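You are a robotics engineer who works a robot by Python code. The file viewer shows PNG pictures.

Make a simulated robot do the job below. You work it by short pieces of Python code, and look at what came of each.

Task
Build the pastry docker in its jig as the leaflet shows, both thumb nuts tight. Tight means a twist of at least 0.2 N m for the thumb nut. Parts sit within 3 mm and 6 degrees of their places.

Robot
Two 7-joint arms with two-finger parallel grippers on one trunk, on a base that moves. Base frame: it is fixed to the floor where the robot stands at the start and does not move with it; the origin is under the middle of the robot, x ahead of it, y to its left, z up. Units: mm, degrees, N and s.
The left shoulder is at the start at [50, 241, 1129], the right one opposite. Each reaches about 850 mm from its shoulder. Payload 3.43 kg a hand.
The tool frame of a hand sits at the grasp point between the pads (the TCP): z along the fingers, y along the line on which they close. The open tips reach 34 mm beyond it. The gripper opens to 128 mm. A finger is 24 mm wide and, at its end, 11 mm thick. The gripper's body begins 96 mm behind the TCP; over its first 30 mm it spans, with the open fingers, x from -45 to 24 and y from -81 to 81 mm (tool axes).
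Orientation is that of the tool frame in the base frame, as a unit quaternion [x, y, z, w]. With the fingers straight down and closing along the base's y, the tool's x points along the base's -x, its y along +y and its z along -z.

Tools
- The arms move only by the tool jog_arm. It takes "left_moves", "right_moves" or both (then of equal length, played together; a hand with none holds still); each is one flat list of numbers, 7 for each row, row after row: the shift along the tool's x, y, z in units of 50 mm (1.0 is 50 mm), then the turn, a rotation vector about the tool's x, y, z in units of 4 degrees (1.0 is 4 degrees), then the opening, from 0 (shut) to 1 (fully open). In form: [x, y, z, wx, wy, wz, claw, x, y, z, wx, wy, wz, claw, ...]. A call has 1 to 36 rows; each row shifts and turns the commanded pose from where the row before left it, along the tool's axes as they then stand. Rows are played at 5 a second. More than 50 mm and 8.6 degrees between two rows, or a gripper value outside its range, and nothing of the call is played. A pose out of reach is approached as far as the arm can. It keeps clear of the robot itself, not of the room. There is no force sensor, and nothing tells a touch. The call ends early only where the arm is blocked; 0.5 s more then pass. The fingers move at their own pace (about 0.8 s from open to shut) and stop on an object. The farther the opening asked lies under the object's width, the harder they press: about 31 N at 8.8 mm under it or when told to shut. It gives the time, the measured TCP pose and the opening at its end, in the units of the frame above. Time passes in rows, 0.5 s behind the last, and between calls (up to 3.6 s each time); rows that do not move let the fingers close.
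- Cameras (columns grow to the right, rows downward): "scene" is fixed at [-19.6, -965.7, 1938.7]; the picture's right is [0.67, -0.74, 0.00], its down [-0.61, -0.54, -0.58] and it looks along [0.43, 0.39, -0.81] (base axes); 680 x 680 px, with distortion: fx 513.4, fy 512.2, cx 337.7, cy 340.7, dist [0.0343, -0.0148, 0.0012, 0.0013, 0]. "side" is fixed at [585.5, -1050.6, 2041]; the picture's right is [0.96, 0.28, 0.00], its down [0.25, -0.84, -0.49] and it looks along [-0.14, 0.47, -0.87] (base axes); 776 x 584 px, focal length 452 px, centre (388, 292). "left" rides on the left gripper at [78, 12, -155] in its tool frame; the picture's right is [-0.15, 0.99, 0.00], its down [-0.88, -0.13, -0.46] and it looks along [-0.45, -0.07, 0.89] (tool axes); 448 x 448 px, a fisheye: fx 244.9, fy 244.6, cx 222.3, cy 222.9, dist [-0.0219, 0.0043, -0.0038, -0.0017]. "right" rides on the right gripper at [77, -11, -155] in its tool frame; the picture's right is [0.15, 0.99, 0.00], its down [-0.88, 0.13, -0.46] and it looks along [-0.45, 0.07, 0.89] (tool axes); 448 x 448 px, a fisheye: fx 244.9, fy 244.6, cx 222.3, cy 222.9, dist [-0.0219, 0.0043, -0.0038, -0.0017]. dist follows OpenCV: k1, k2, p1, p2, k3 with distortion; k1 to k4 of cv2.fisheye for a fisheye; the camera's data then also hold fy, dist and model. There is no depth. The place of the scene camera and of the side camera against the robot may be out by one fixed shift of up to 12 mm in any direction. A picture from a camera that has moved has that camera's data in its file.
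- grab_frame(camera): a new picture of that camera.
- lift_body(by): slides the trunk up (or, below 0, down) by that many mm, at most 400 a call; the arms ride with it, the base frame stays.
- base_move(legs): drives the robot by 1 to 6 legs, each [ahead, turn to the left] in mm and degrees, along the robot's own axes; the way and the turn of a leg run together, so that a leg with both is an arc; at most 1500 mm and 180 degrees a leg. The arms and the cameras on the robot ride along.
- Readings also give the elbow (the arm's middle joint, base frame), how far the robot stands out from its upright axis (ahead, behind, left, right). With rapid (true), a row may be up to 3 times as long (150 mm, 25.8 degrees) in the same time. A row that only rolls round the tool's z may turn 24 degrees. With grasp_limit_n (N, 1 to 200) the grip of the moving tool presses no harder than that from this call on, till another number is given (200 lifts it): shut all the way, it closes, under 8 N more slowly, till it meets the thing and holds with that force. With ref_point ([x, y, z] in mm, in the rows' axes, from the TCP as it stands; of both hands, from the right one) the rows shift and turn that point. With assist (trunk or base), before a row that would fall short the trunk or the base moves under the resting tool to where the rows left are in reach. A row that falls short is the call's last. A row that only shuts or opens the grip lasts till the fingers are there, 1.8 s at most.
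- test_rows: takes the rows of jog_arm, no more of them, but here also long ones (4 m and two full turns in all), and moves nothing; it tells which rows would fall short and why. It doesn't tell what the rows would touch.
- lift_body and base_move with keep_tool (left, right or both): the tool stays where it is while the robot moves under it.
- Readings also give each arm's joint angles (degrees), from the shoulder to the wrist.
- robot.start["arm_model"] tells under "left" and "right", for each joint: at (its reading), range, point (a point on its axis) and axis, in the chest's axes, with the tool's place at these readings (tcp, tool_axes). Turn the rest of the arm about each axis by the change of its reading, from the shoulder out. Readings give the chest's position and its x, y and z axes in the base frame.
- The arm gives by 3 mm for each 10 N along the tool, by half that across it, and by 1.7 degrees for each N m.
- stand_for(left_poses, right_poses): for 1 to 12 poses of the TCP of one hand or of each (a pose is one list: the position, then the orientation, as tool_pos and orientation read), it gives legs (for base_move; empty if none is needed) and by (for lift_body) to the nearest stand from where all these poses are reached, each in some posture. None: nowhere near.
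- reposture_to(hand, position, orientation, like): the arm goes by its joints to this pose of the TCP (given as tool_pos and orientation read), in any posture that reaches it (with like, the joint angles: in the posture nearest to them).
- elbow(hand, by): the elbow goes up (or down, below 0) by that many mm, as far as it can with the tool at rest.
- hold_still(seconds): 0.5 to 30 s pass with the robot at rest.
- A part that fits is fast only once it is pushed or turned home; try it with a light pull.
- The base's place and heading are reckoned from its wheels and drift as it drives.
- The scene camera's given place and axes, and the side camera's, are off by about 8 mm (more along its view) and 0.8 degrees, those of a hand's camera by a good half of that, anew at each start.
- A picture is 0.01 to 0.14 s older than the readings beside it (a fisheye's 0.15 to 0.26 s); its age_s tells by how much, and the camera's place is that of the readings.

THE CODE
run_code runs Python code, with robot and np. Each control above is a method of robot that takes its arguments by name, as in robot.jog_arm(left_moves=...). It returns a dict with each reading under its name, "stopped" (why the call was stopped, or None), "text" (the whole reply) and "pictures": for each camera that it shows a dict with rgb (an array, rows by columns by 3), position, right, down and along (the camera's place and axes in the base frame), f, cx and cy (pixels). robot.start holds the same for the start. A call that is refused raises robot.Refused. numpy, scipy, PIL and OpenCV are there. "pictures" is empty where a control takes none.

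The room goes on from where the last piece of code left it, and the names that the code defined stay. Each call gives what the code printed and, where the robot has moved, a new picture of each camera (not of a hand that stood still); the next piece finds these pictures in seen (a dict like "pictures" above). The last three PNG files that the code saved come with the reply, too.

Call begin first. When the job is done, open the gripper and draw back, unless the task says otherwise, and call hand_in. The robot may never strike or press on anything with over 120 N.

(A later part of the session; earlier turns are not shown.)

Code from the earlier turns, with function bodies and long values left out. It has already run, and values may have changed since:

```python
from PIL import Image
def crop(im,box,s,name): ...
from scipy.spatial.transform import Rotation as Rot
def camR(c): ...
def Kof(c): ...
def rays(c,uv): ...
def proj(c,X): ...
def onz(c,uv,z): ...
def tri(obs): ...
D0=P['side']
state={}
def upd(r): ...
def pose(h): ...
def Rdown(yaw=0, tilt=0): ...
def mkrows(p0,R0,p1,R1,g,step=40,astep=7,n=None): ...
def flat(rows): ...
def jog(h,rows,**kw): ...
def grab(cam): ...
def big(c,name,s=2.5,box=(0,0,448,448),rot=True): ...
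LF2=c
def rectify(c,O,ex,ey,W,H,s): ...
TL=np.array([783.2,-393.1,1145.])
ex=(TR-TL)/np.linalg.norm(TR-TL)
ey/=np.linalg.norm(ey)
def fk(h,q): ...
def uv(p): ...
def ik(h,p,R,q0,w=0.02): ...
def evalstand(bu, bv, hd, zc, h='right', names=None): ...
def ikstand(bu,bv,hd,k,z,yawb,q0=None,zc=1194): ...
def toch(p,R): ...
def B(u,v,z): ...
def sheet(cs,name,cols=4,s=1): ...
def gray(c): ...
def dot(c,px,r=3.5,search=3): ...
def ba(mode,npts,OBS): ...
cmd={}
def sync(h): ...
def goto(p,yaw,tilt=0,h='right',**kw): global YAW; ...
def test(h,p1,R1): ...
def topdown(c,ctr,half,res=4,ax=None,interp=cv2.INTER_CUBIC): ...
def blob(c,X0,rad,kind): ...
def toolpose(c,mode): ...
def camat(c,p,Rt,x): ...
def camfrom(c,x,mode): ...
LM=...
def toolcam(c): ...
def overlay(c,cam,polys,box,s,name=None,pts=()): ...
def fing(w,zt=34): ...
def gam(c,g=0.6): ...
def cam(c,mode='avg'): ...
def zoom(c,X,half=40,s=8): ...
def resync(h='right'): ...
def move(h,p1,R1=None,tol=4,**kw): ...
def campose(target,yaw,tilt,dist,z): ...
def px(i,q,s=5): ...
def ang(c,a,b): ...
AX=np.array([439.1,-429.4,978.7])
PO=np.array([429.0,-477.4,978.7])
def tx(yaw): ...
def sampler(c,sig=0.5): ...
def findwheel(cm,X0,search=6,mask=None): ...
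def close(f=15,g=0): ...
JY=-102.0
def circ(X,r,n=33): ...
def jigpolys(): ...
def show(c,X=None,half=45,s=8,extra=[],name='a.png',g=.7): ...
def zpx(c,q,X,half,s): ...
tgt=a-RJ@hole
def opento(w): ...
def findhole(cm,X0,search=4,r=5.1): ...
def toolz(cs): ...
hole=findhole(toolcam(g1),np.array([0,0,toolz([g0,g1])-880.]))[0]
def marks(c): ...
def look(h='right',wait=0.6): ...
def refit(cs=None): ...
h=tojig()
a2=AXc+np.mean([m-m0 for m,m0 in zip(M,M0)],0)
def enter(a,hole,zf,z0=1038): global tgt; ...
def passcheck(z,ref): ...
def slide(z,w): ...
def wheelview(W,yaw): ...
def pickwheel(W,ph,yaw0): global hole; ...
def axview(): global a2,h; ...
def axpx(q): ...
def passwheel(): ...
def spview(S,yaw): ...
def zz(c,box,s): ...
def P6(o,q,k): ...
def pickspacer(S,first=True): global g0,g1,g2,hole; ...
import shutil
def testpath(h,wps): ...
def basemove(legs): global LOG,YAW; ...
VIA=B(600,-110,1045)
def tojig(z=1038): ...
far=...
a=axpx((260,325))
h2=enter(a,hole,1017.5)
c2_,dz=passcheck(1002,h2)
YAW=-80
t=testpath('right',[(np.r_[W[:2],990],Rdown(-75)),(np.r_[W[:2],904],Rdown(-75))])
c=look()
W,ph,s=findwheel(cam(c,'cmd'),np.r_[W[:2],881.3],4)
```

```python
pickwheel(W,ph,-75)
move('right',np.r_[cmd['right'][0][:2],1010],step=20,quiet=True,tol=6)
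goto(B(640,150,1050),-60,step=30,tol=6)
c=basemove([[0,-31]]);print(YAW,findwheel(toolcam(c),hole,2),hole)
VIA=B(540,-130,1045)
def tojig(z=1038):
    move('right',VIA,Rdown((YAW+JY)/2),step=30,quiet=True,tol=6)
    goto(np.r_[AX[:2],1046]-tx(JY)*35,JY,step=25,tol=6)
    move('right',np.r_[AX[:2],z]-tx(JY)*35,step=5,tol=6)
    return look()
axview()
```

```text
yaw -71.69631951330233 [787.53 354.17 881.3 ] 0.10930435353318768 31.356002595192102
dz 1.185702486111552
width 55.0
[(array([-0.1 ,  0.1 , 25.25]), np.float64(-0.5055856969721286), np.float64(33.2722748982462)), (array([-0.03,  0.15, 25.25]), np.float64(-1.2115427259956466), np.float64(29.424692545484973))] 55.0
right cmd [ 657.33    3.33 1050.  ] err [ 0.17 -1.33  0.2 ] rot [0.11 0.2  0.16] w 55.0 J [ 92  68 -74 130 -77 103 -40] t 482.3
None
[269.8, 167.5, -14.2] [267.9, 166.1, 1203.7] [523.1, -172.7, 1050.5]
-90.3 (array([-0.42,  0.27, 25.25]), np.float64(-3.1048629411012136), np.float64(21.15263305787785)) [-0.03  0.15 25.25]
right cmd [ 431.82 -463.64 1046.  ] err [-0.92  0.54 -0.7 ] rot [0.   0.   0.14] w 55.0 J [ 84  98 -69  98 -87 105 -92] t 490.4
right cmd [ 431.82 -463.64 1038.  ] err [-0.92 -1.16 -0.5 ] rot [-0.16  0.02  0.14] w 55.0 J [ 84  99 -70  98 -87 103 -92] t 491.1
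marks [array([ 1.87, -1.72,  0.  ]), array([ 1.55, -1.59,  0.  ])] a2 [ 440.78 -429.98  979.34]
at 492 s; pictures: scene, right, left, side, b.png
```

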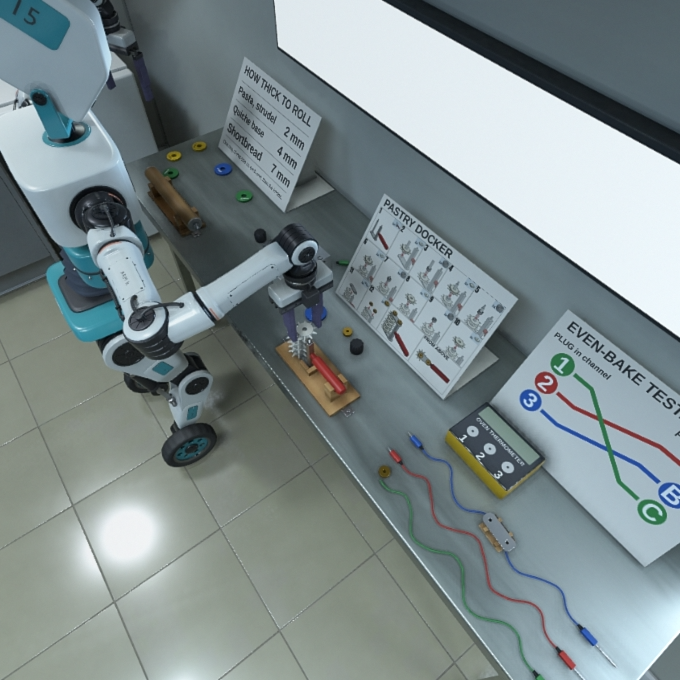

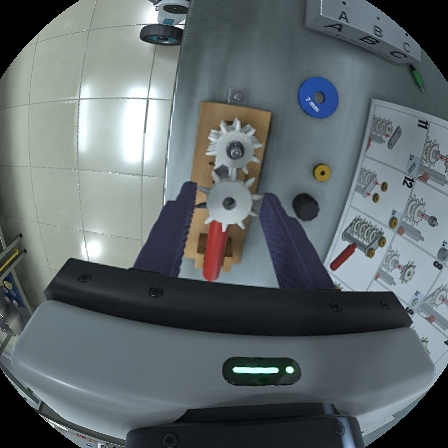

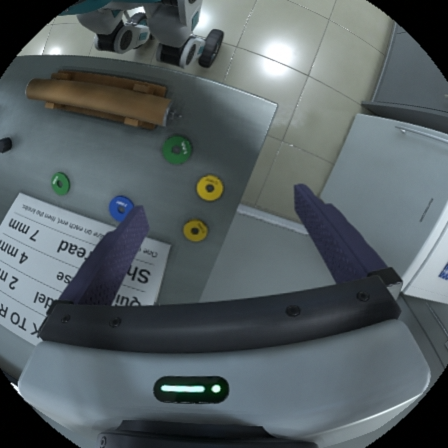

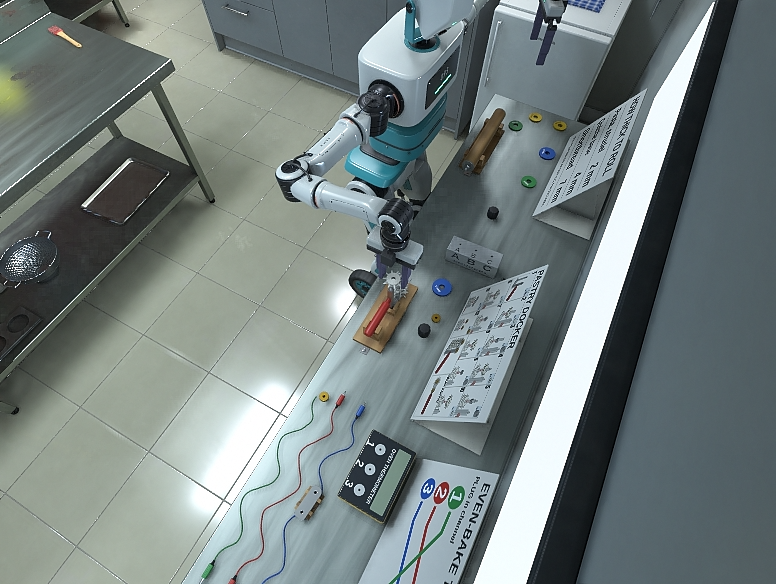

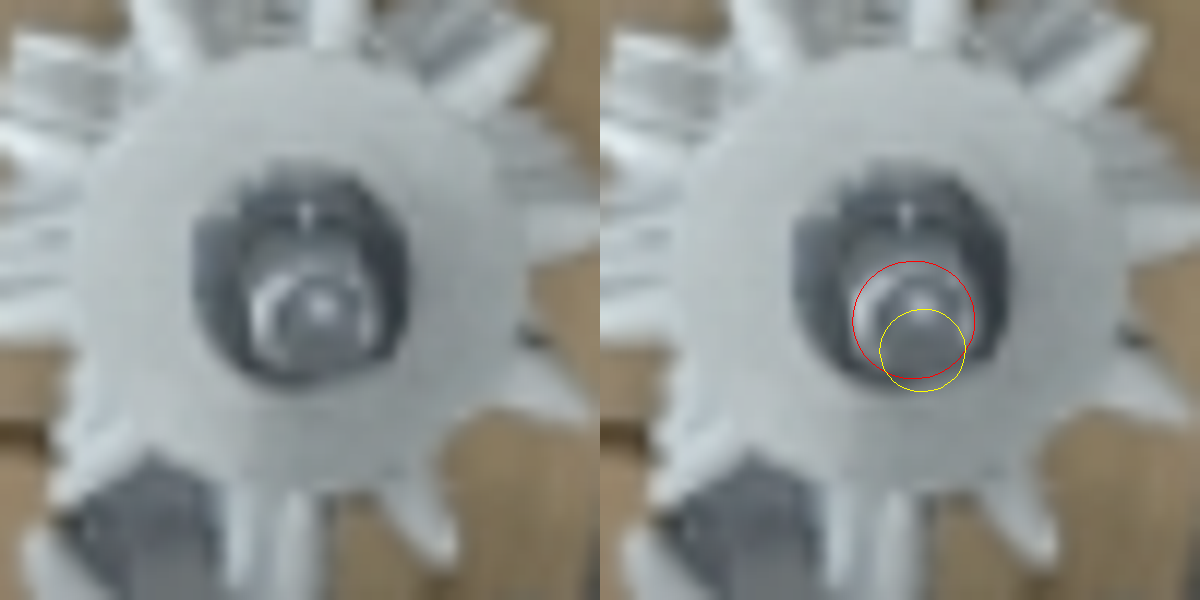

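```python
print(findwheel(toolcam(h),hole,2))
a=axpx((313,315));print(a-a2)
h2=enter(a,hole,1016.5);shutil.copy('a.png','b.png')
passwheel()
move('right',np.r_[tgt[:2],1002.8],step=2);ra=look();opento(70);rb=look()
for k in (ra,rb): print(findwheel(toolcam(k),hole,3))
move('right',np.r_[tgt[:2],1050],step=12,quiet=True);rc=look()
Image.fromarray(np.hstack([np.array(overlay(gam(k,.7),toolcam(k),[],(180,150,280,270),4.5)) for k in (ra,rb,rc)])).save('a.png')
```

```text
(array([-0.27,  0.35, 25.25]), np.float64(-2.9049513642740874), np.float64(28.785259348677762))
[-0.01  0.33 -0.14]
right cmd [ 440.63 -429.59 1016.5 ] err [-1.33 -0.71 -0.2 ] rot [-0.16  0.02  0.07] w 55.0 J [ 83  99 -73 106 -86 100 -86] t 495.9
z 1008 dz 0.33 marks shift [array([ 0.19, -0.6 ]), None] w 55.0
[-0.21  0.17  0.  ]
right cmd [ 440.63 -429.59 1002.8 ] err [-0.23 -1.51 -1.  ] rot [-0.09 -0.07  0.07] w 55.0 J [ 82 100 -74 106 -87  97 -86] t 499.2
width 70.3
(array([-0.14,  0.09, 25.25]), np.float64(-2.0736039074155785), np.float64(20.603884151979397))
(array([ 0.38, -0.09, 25.25]), np.float64(-0.9770669255151574), np.float64(22.225573627161765))
at 503 s; pictures: scene, right, side, b.png, a.png
```

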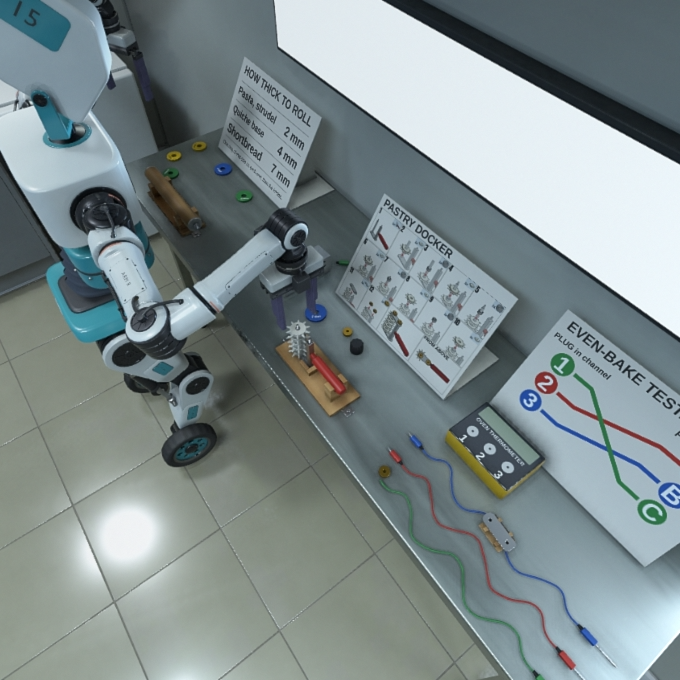

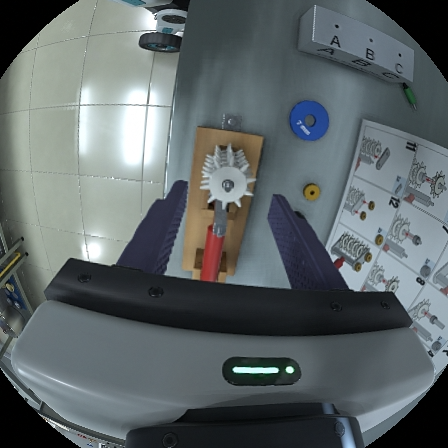

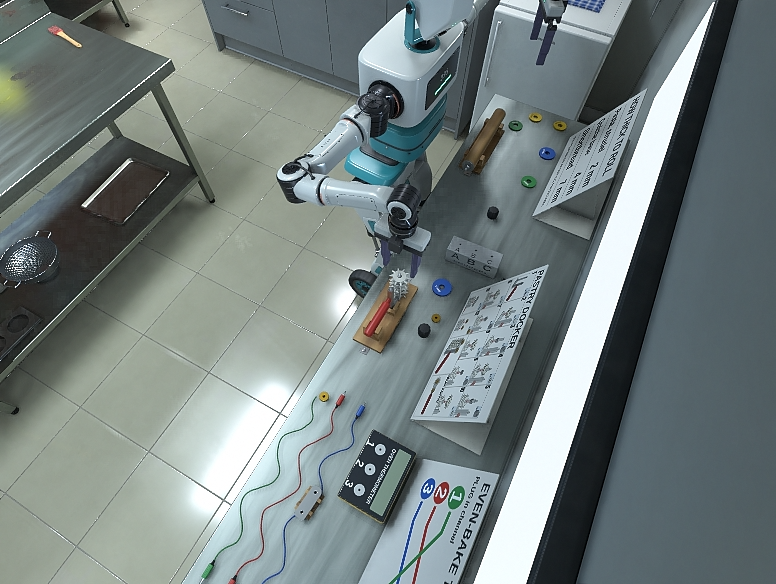

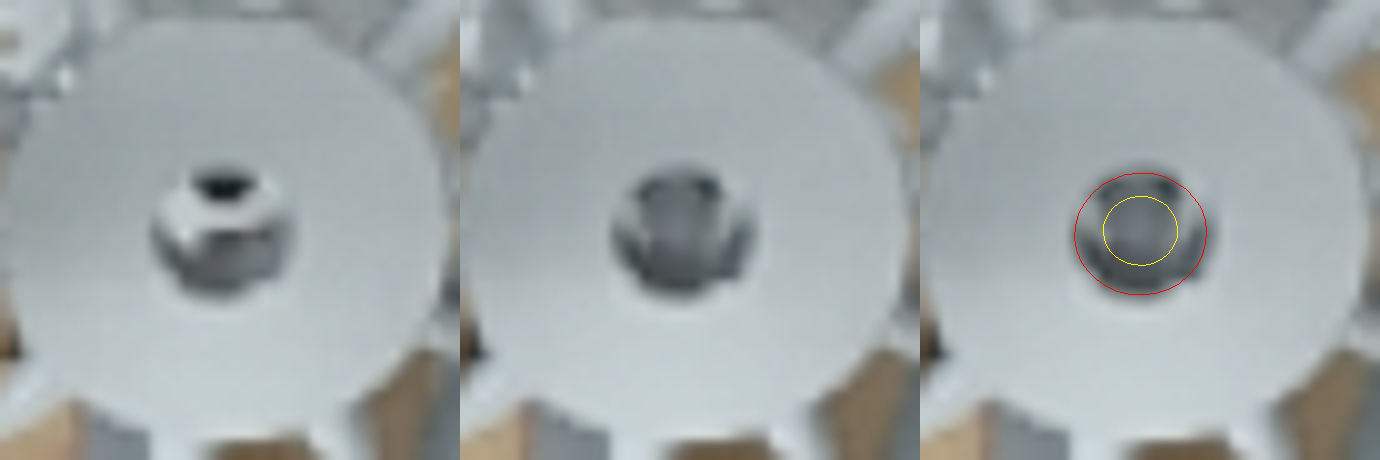

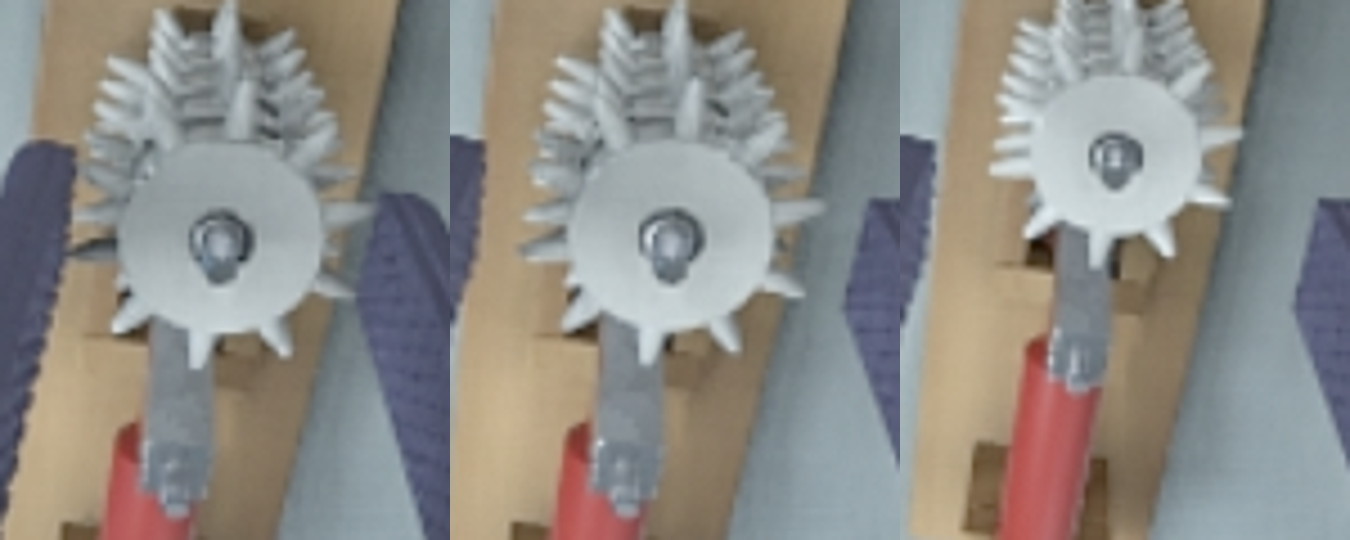

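```python
print('other table',uv(onz(D0,(172,62),900)),uv(onz(D0,(0,260),900)))
goto(B(520,-250,1110),-100,step=25,tol=6)
goto(B(540,-130,1110),-80,step=30,tol=6)
print(uv(np.array(state['chest position'])))
c=basemove([[-110,0],[0,-88.7],[510,0],[0,90],[85,0]])
print(uv(np.array(state['chest position'])),YAW)
```

```text
other table [-798.39  175.17  900.  ] [-584.61 -807.16  900.  ]
right cmd [ 451.06 -359.78 1110.  ] err [-0.86 -0.92 -1.8 ] rot [-0.31  0.19 -0.23] w 70.3 J [ 88  93 -59 113 -78 116 -71] t 504.9
right cmd [ 497.35 -247.27 1110.  ] err [ 2.75 -1.13 -0.7 ] rot [-0.5   0.12 -0.34] w 70.3 J [ -2 120  17 123 -58  85 -77] t 507.2
[ 223.82  221.87 1203.8 ]
None
[146.0, -323.6, -13.3] [145.5, -323.2, 1201.6] [381.7, -734.1, 1108.7]
[ 213.98 -282.56 1201.6 ] -79.1
at 522 s; pictures: scene, right, left, side
```

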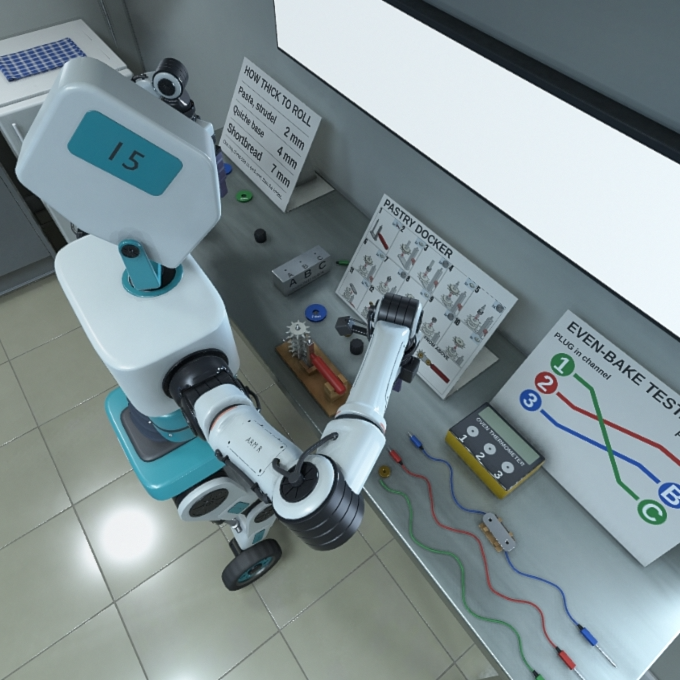

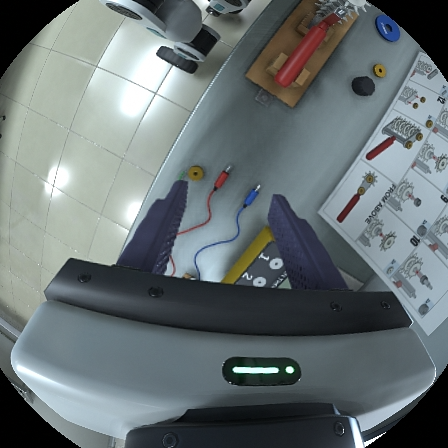

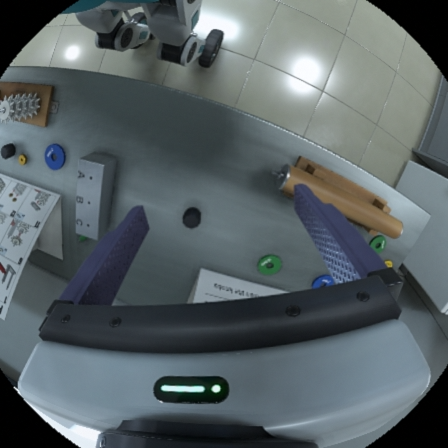

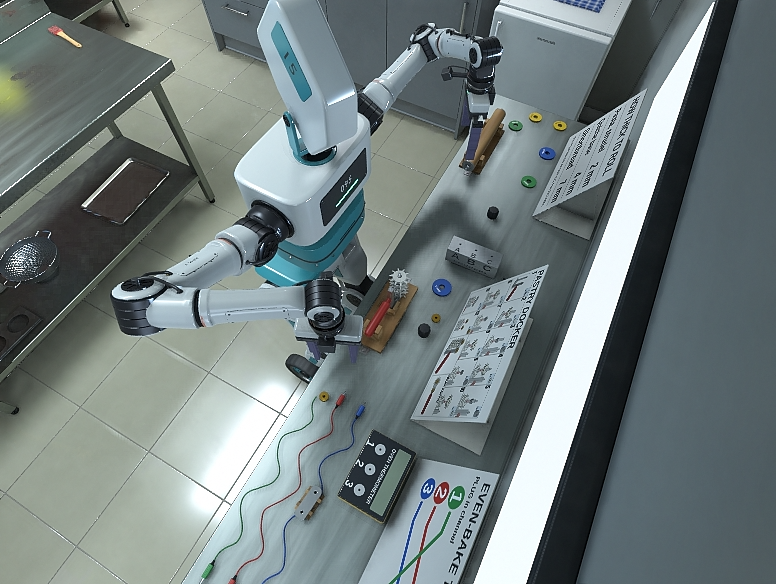

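```python
cm=cam(c);print(onz(cm,(388,27),877)-LM[0][1],onz(cm,(380,71),880.6)-LM[1][1],uv(onz(cm,(196,173),881)))
goto(B(560,-700,1030),-90,step=25,tol=6)
r=upd(robot.elbow(hand='right',by=-130));print(state['right_joint angles'],state['right_elbow'])
PV=[]
for (u,v,z,yw) in [(600,-900,1030,-103),(600,-950,1000,-103),(620,-900,1000,-40),(600,-900,1000,-150)]:
    goto(B(u,v,z),yw,step=25,tol=6);PV.append(look())
Z=[zoom(k,B(603,-898,900),60,6) for k in PV]
Image.fromarray(np.vstack([np.hstack(Z[:2]),np.hstack(Z[2:])])).save('a.png')
```

```text
[10.06 -1.28 -0.19] [11.89 -3.71  0.02] [ 513.01 -683.68  881.  ]
right cmd [ 389.59 -807.35 1030.  ] err [ 1.41  0.05 -1.3 ] rot [ 0.16  0.   -0.24] w 70.3 J [ -4 111   4 117 -71  81 -77] t 523.6
[-49.5, 94.6, 62.1, 116.5, -81.5, 99.9, -72.2] [103.5, -878.0, 1208.2]
right cmd [  383.93 -1011.24  1030.  ] err [-1.33 -0.76 -0.7 ] rot [-0.02 -0.16  0.09] w 70.3 J [ -48   98   55   74  -87   98 -100] t 528.0
right cmd [  372.77 -1059.97  1000.  ] err [ 0.63 -0.33 -0.2 ] rot [-0.02 -0.16  0.18] w 70.3 J [ -48  102   45   61  -81   90 -111] t 529.6
right cmd [  403.43 -1015.7   1000.  ] err [-0.13 -0.3  -0.9 ] rot [-0.11  0.04  0.48] w 70.3 J [ -48  103   44   71  -80   88 -164] t 532.5
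right cmd [  383.93 -1011.24  1000.  ] err [ 1.37 -0.16 -1.3 ] rot [-0.11 -0.03 -0.2 ] w 70.3 J [-40  99  40  75 -84  91 -52] t 536.6
origin 169 108 scale 6
origin 177 70 scale 6
origin 164 102 scale 6
origin 167 115 scale 6
at 537 s; pictures: scene, right, side, a.png
```

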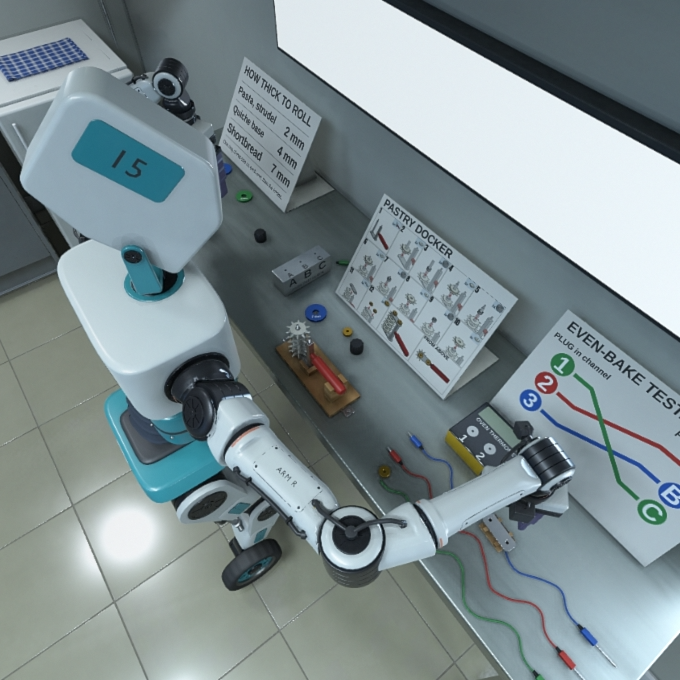

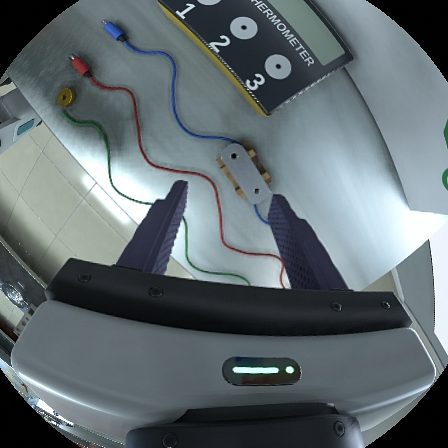

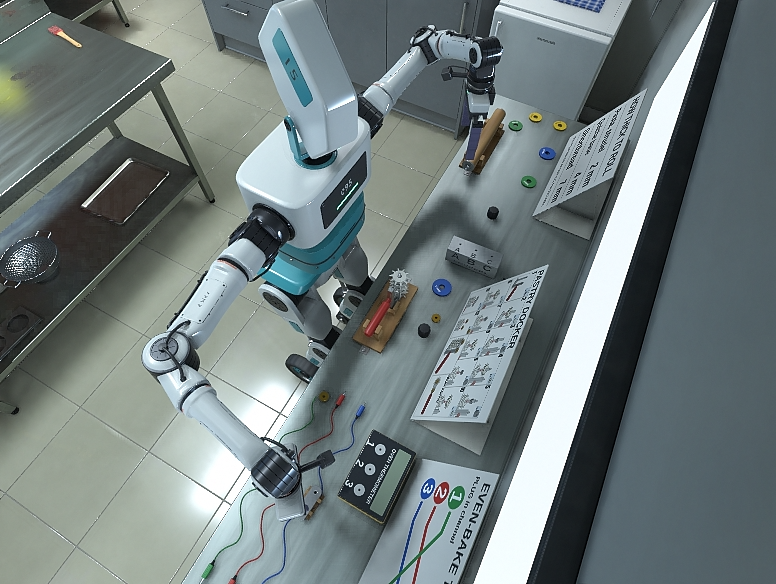

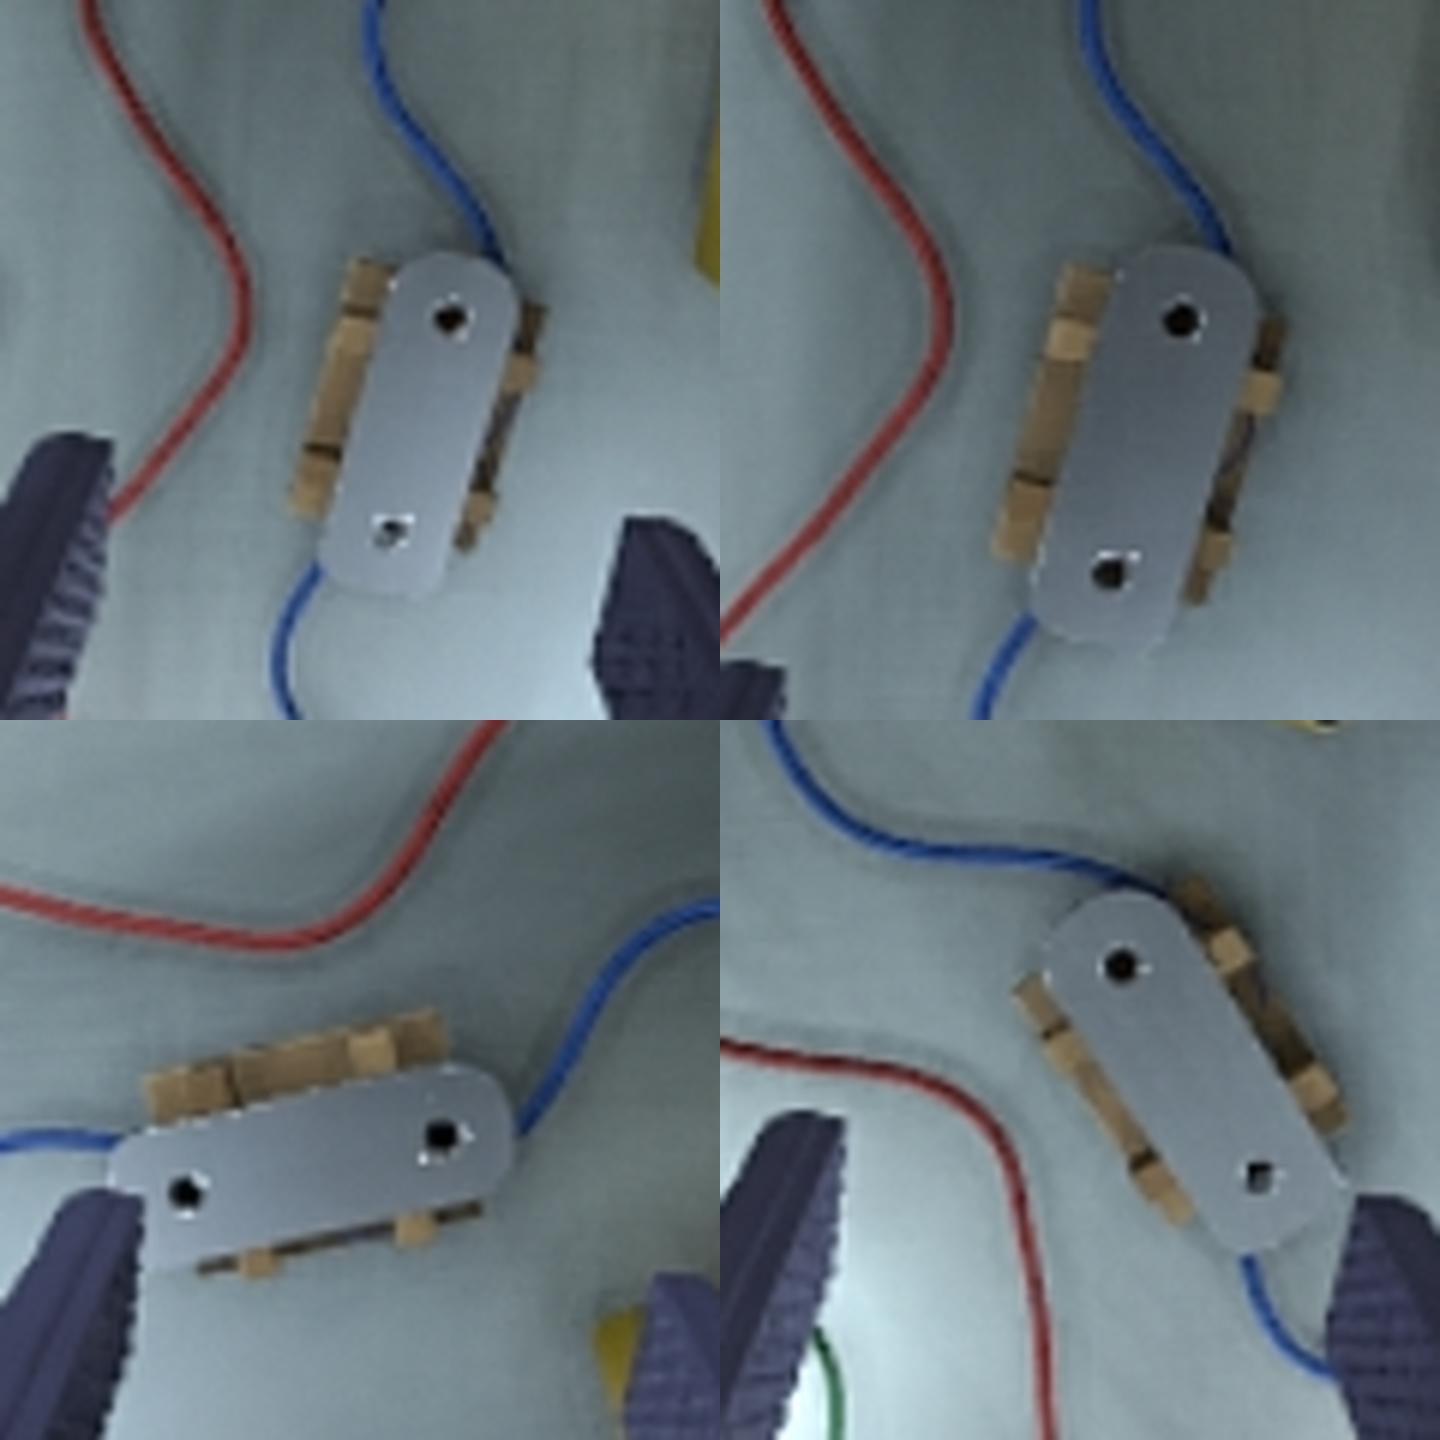

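```python
o=[(169,108),(177,70),(164,102),(167,115)];off=[(0,0),(720,0),(0,720),(720,720)]
def px(i,q,s=6): return ((q[0]-off[i][0]+.5)/s-.5+o[i][0],(q[1]-off[i][1]+.5)/s-.5+o[i][1])
cs=[cam(k) for k in PV];PT={}
for k,q in dict(h1=[(452,319),(1183,321),(443,1136),(1123,966)],h2=[(391,532),(1112,573),(186,1193),(1261,1176)],
  pLa=[(352,335),(1069,339),(373,1052),(1068,1052)],pLb=[(318,473),(1028,502),(205,1090),(1155,1185)],pRa=[(518,373),(1260,393),(415,1229),(1230,948)],pRb=[(480,508),(1215,552),(259,1263),(1315,1086)],
  baseLa=[(355,258),(1066,262),(436,1010),(1012,990)],baseLb=[(288,511),(992,555),(142,1076),(1180,1228)]).items():
    X,e=tri([(cs[i],px(i,q[i])) for i in range(4)]);PT[k]=X;print(k,X,uv(X),e)
d=PT['h1']-PT['h2'];print(np.linalg.norm(d[:2]),np.degrees(np.arctan2(d[1],d[0])))
pc=(PT['h1']+PT['h2'])/2;e1=np.r_[d[:2],0]/np.linalg.norm(d[:2]);e2=np.array([e1[1],-e1[0],0])
for k in PT: print(k,(PT[k]-pc)@e1,(PT[k]-pc)@e2)
Image.fromarray(np.hstack([topdown(gam(k,.8),pc,50,7,ax=(e2,-e1))[0][:,120:-120] for k in cs[1:]])).save('a.png')
Image.fromarray(rectify(LF2,TL+15*ex+200*ey,ex,ey,380,115,4)).save('b.png')
```

```text
h1 [  406.51 -1004.1    888.09] [ 620.42 -888.01  888.09] [0.57 0.51 0.91 0.23]
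h2 [  391.2  -1051.79   886.33] [ 616.14 -937.91  886.33] [0.32 0.59 0.69 0.32]
pLa [  386.15 -1007.14   884.37] [ 601.25 -895.51  884.37] [0.87 0.39 0.57 0.54]
pLb [  376.26 -1037.54   884.59] [ 598.39 -927.36  884.59] [0.35 0.72 0.51 0.12]
pRa [  421.17 -1018.54   882.39] [ 637.93 -898.81  882.39] [0.83 0.57 0.57 0.31]
pRb [  411.37 -1048.73   883.42] [ 635.11 -930.43  883.42] [0.42 0.82 1.02 0.24]
baseLa [ 387.35 -992.96  872.94] [ 599.25 -881.42  872.94] [0.27 0.16 0.18 0.09]
baseLb [  368.88 -1050.18   872.51] [ 594.02 -941.33  872.51] [0.7  0.51 1.35 1.2 ]
50.084832914816516 72.19791690550234
h1 25.0424164574083 -4.369886806917445e-14
h2 -25.042416457408212 -4.434930505023769e-14
pLa 15.92766660974482 -18.457276702487572
pLb -16.045918861939807 -18.580301517218253
pRa 15.775604340985875 18.3704485910094
pRb -15.965230930607971 18.270799180620145
baseLa 29.794886916497266 -21.647630901912926
baseLb -30.337178580268773 -21.739300349454687
at 537 s; pictures: a.png, b.png
```

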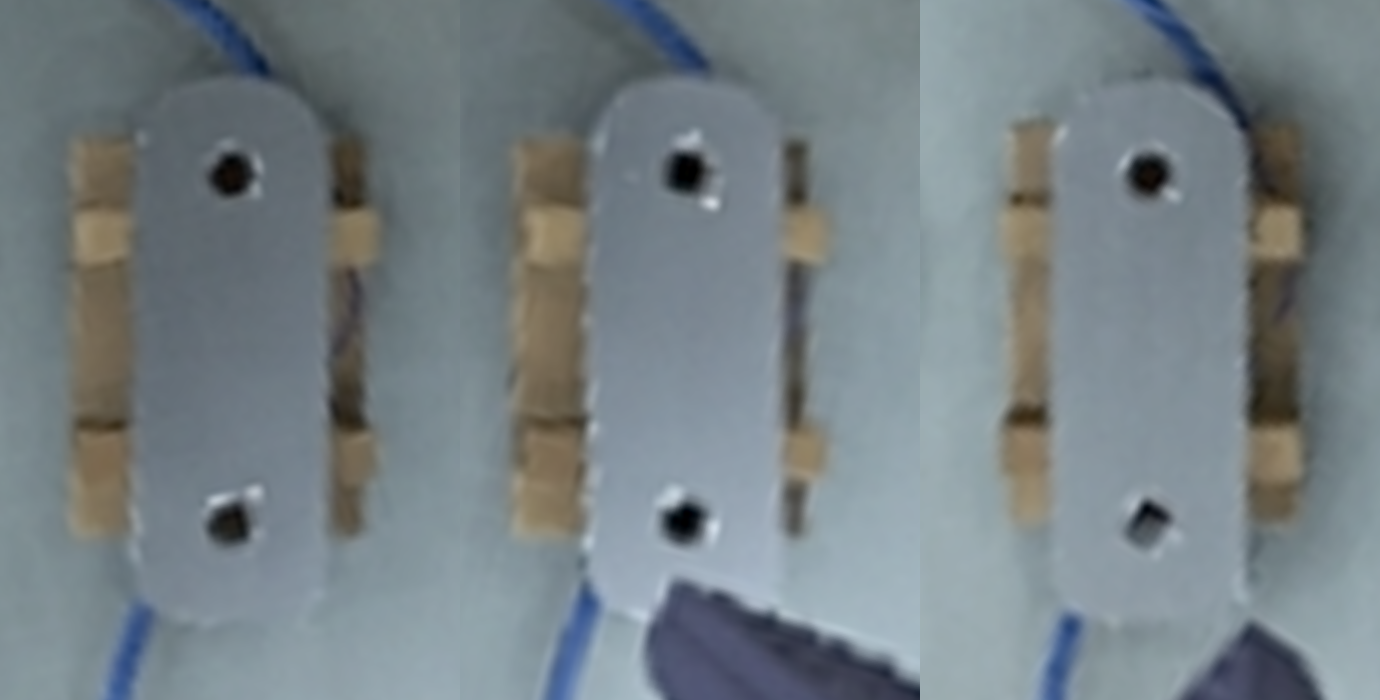

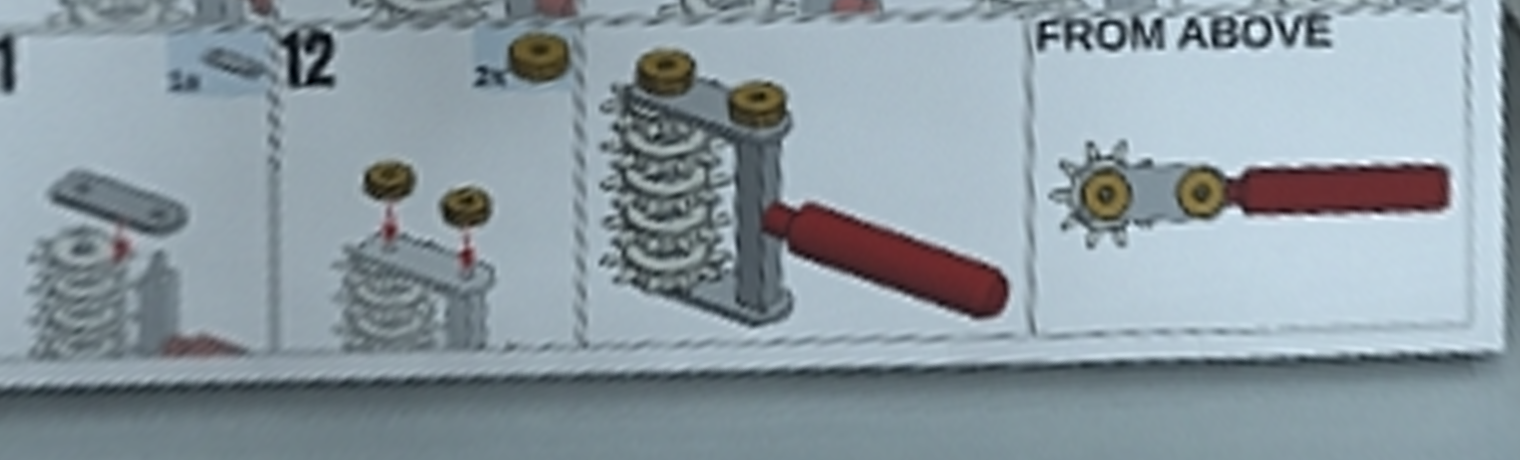

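```python
tp=B(600,-740,1050);goto(tp,-103,step=25,tol=6)
Rt=Rdown(-103)
q,e=ik('right',*toch(tp,Rt),np.array([85,80,-75,105,-85,100,-60.]));print(q,e)
r=upd(robot.reposture_to(hand='right',position=list(tp),orientation=list(Rot.from_matrix(Rt).as_quat()),like=list(q)));print(r['stopped'],state['right_joint angles'])
LOG=[];c=resync();c['cp'],c['cR']=cmd['right'];print(cmd['right'][0]-tp)
print(testpath('right',[(pc+[0,0,110],Rdown(-150)),(pc+[0,0,110],Rdown(-198)),(pc+[0,0,28],Rdown(-198)),(B(600,-740,1050),Rdown(-110)),(B(560,-500,1050),Rdown(-50)),(B(535,-345,1050),Rdown(-12)),(B(535,-345,1010),Rdown(-12))]))
```

```text
right cmd [ 419.65 -855.27 1050.  ] err [-0.15  0.47  0.2 ] rot [-0.23  0.11  0.09] w 70.3 J [-38 102  48 102 -79  97 -69] t 539.0
[106.43  81.19 -90.94 102.76 -84.05 104.33 -68.13] 0.0034679354111242957
None [92.3, 81.2, -76.4, 102.6, -85.8, 105.5, -68.2]
[0.71 0.6  1.05]
every row is in reach
at 545 s; pictures: scene, right, side
```

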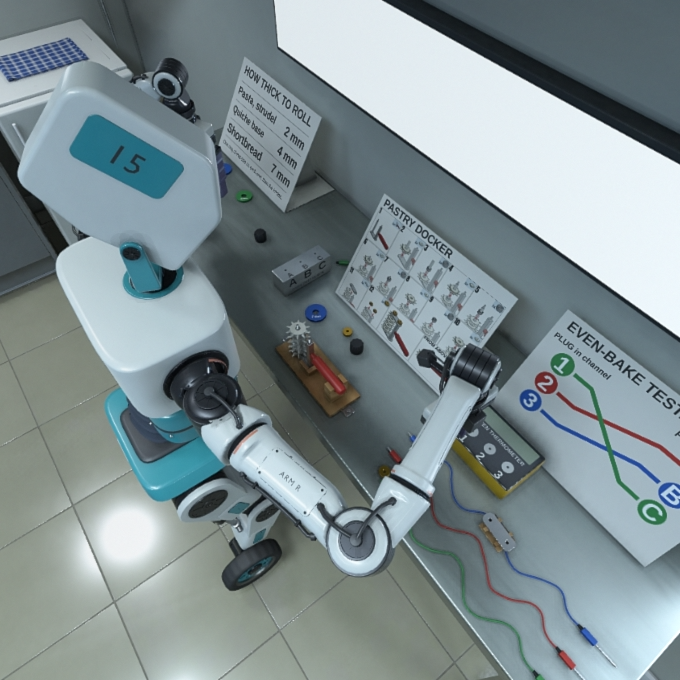

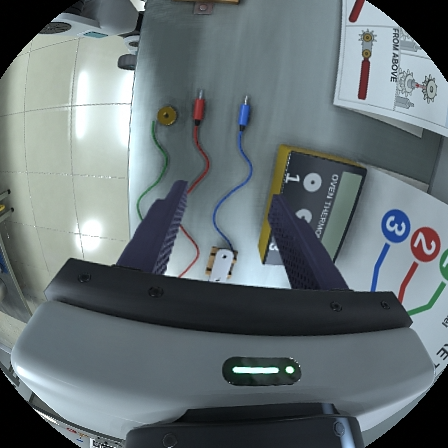

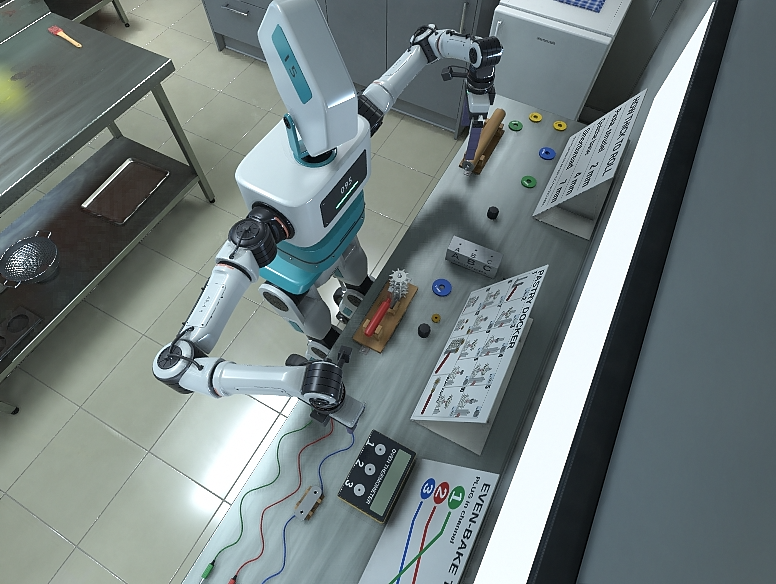

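```python
MS=np.array([11,-2.5,0.])
J2V=[]
goto(B(560,-500,1050),-80,step=25,tol=6)
for (u,v,z,yw,t) in [(535,-345,1045,-12,0),(590,-345,1040,-12,0),(535,-385,1040,-102,0),(620,-330,1010,-13,35)]:
    goto(B(u,v,z+(30 if t else 0)),yw,t,step=25,tol=6);J2V.append(look())
Z=[zoom(k,(AX+PO)/2+MS,55,6) for k in J2V]
Image.fromarray(np.vstack([np.hstack(Z[:2]),np.hstack(Z[2:])])).save('a.png')
Image.fromarray(rectify(cam(J2V[3]),TL+MS+0*ex+190*ey,ex,ey,300,125,4.5)).save('b.png')
```

```text
right cmd [ 434.24 -612.4  1050.  ] err [-2.14 -0.3  -0.6 ] rot [-0.46 -0.37 -0.02] w 70.3 J [ 93  55 -74 127 -78 104 -41] t 547.6
right cmd [ 444.48 -455.73 1045.  ] err [-1.28 -1.47 -2.3 ] rot [-0.48 -0.18 -0.06] w 70.3 J [ 96  25 -79 121 -79 100 -84] t 550.0
right cmd [ 498.09 -468.01 1040.  ] err [-0.89 -0.29 -3.  ] rot [-0.34  0.04  0.41] w 70.3 J [ 95  25 -81 110 -82  99 -95] t 551.6
right cmd [ 435.55 -494.72 1040.  ] err [-1.05 -2.08 -2.3 ] rot [ 0.16 -0.02 -0.02] w 70.3 J [100  34 -83 125 -77  95   1] t 555.2
right cmd [ 530.68 -460.09 1040.  ] err [-0.18 -0.91 -2.8 ] rot [-0.22 -0.13  0.29] w 70.3 J [ 106   21  -96  129 -112   92  -72] t 559.0
origin 174 134 scale 6
origin 185 77 scale 6
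origin 182 91 scale 6
origin 178 11 scale 6
at 560 s; pictures: scene, right, side, a.png, b.png
```

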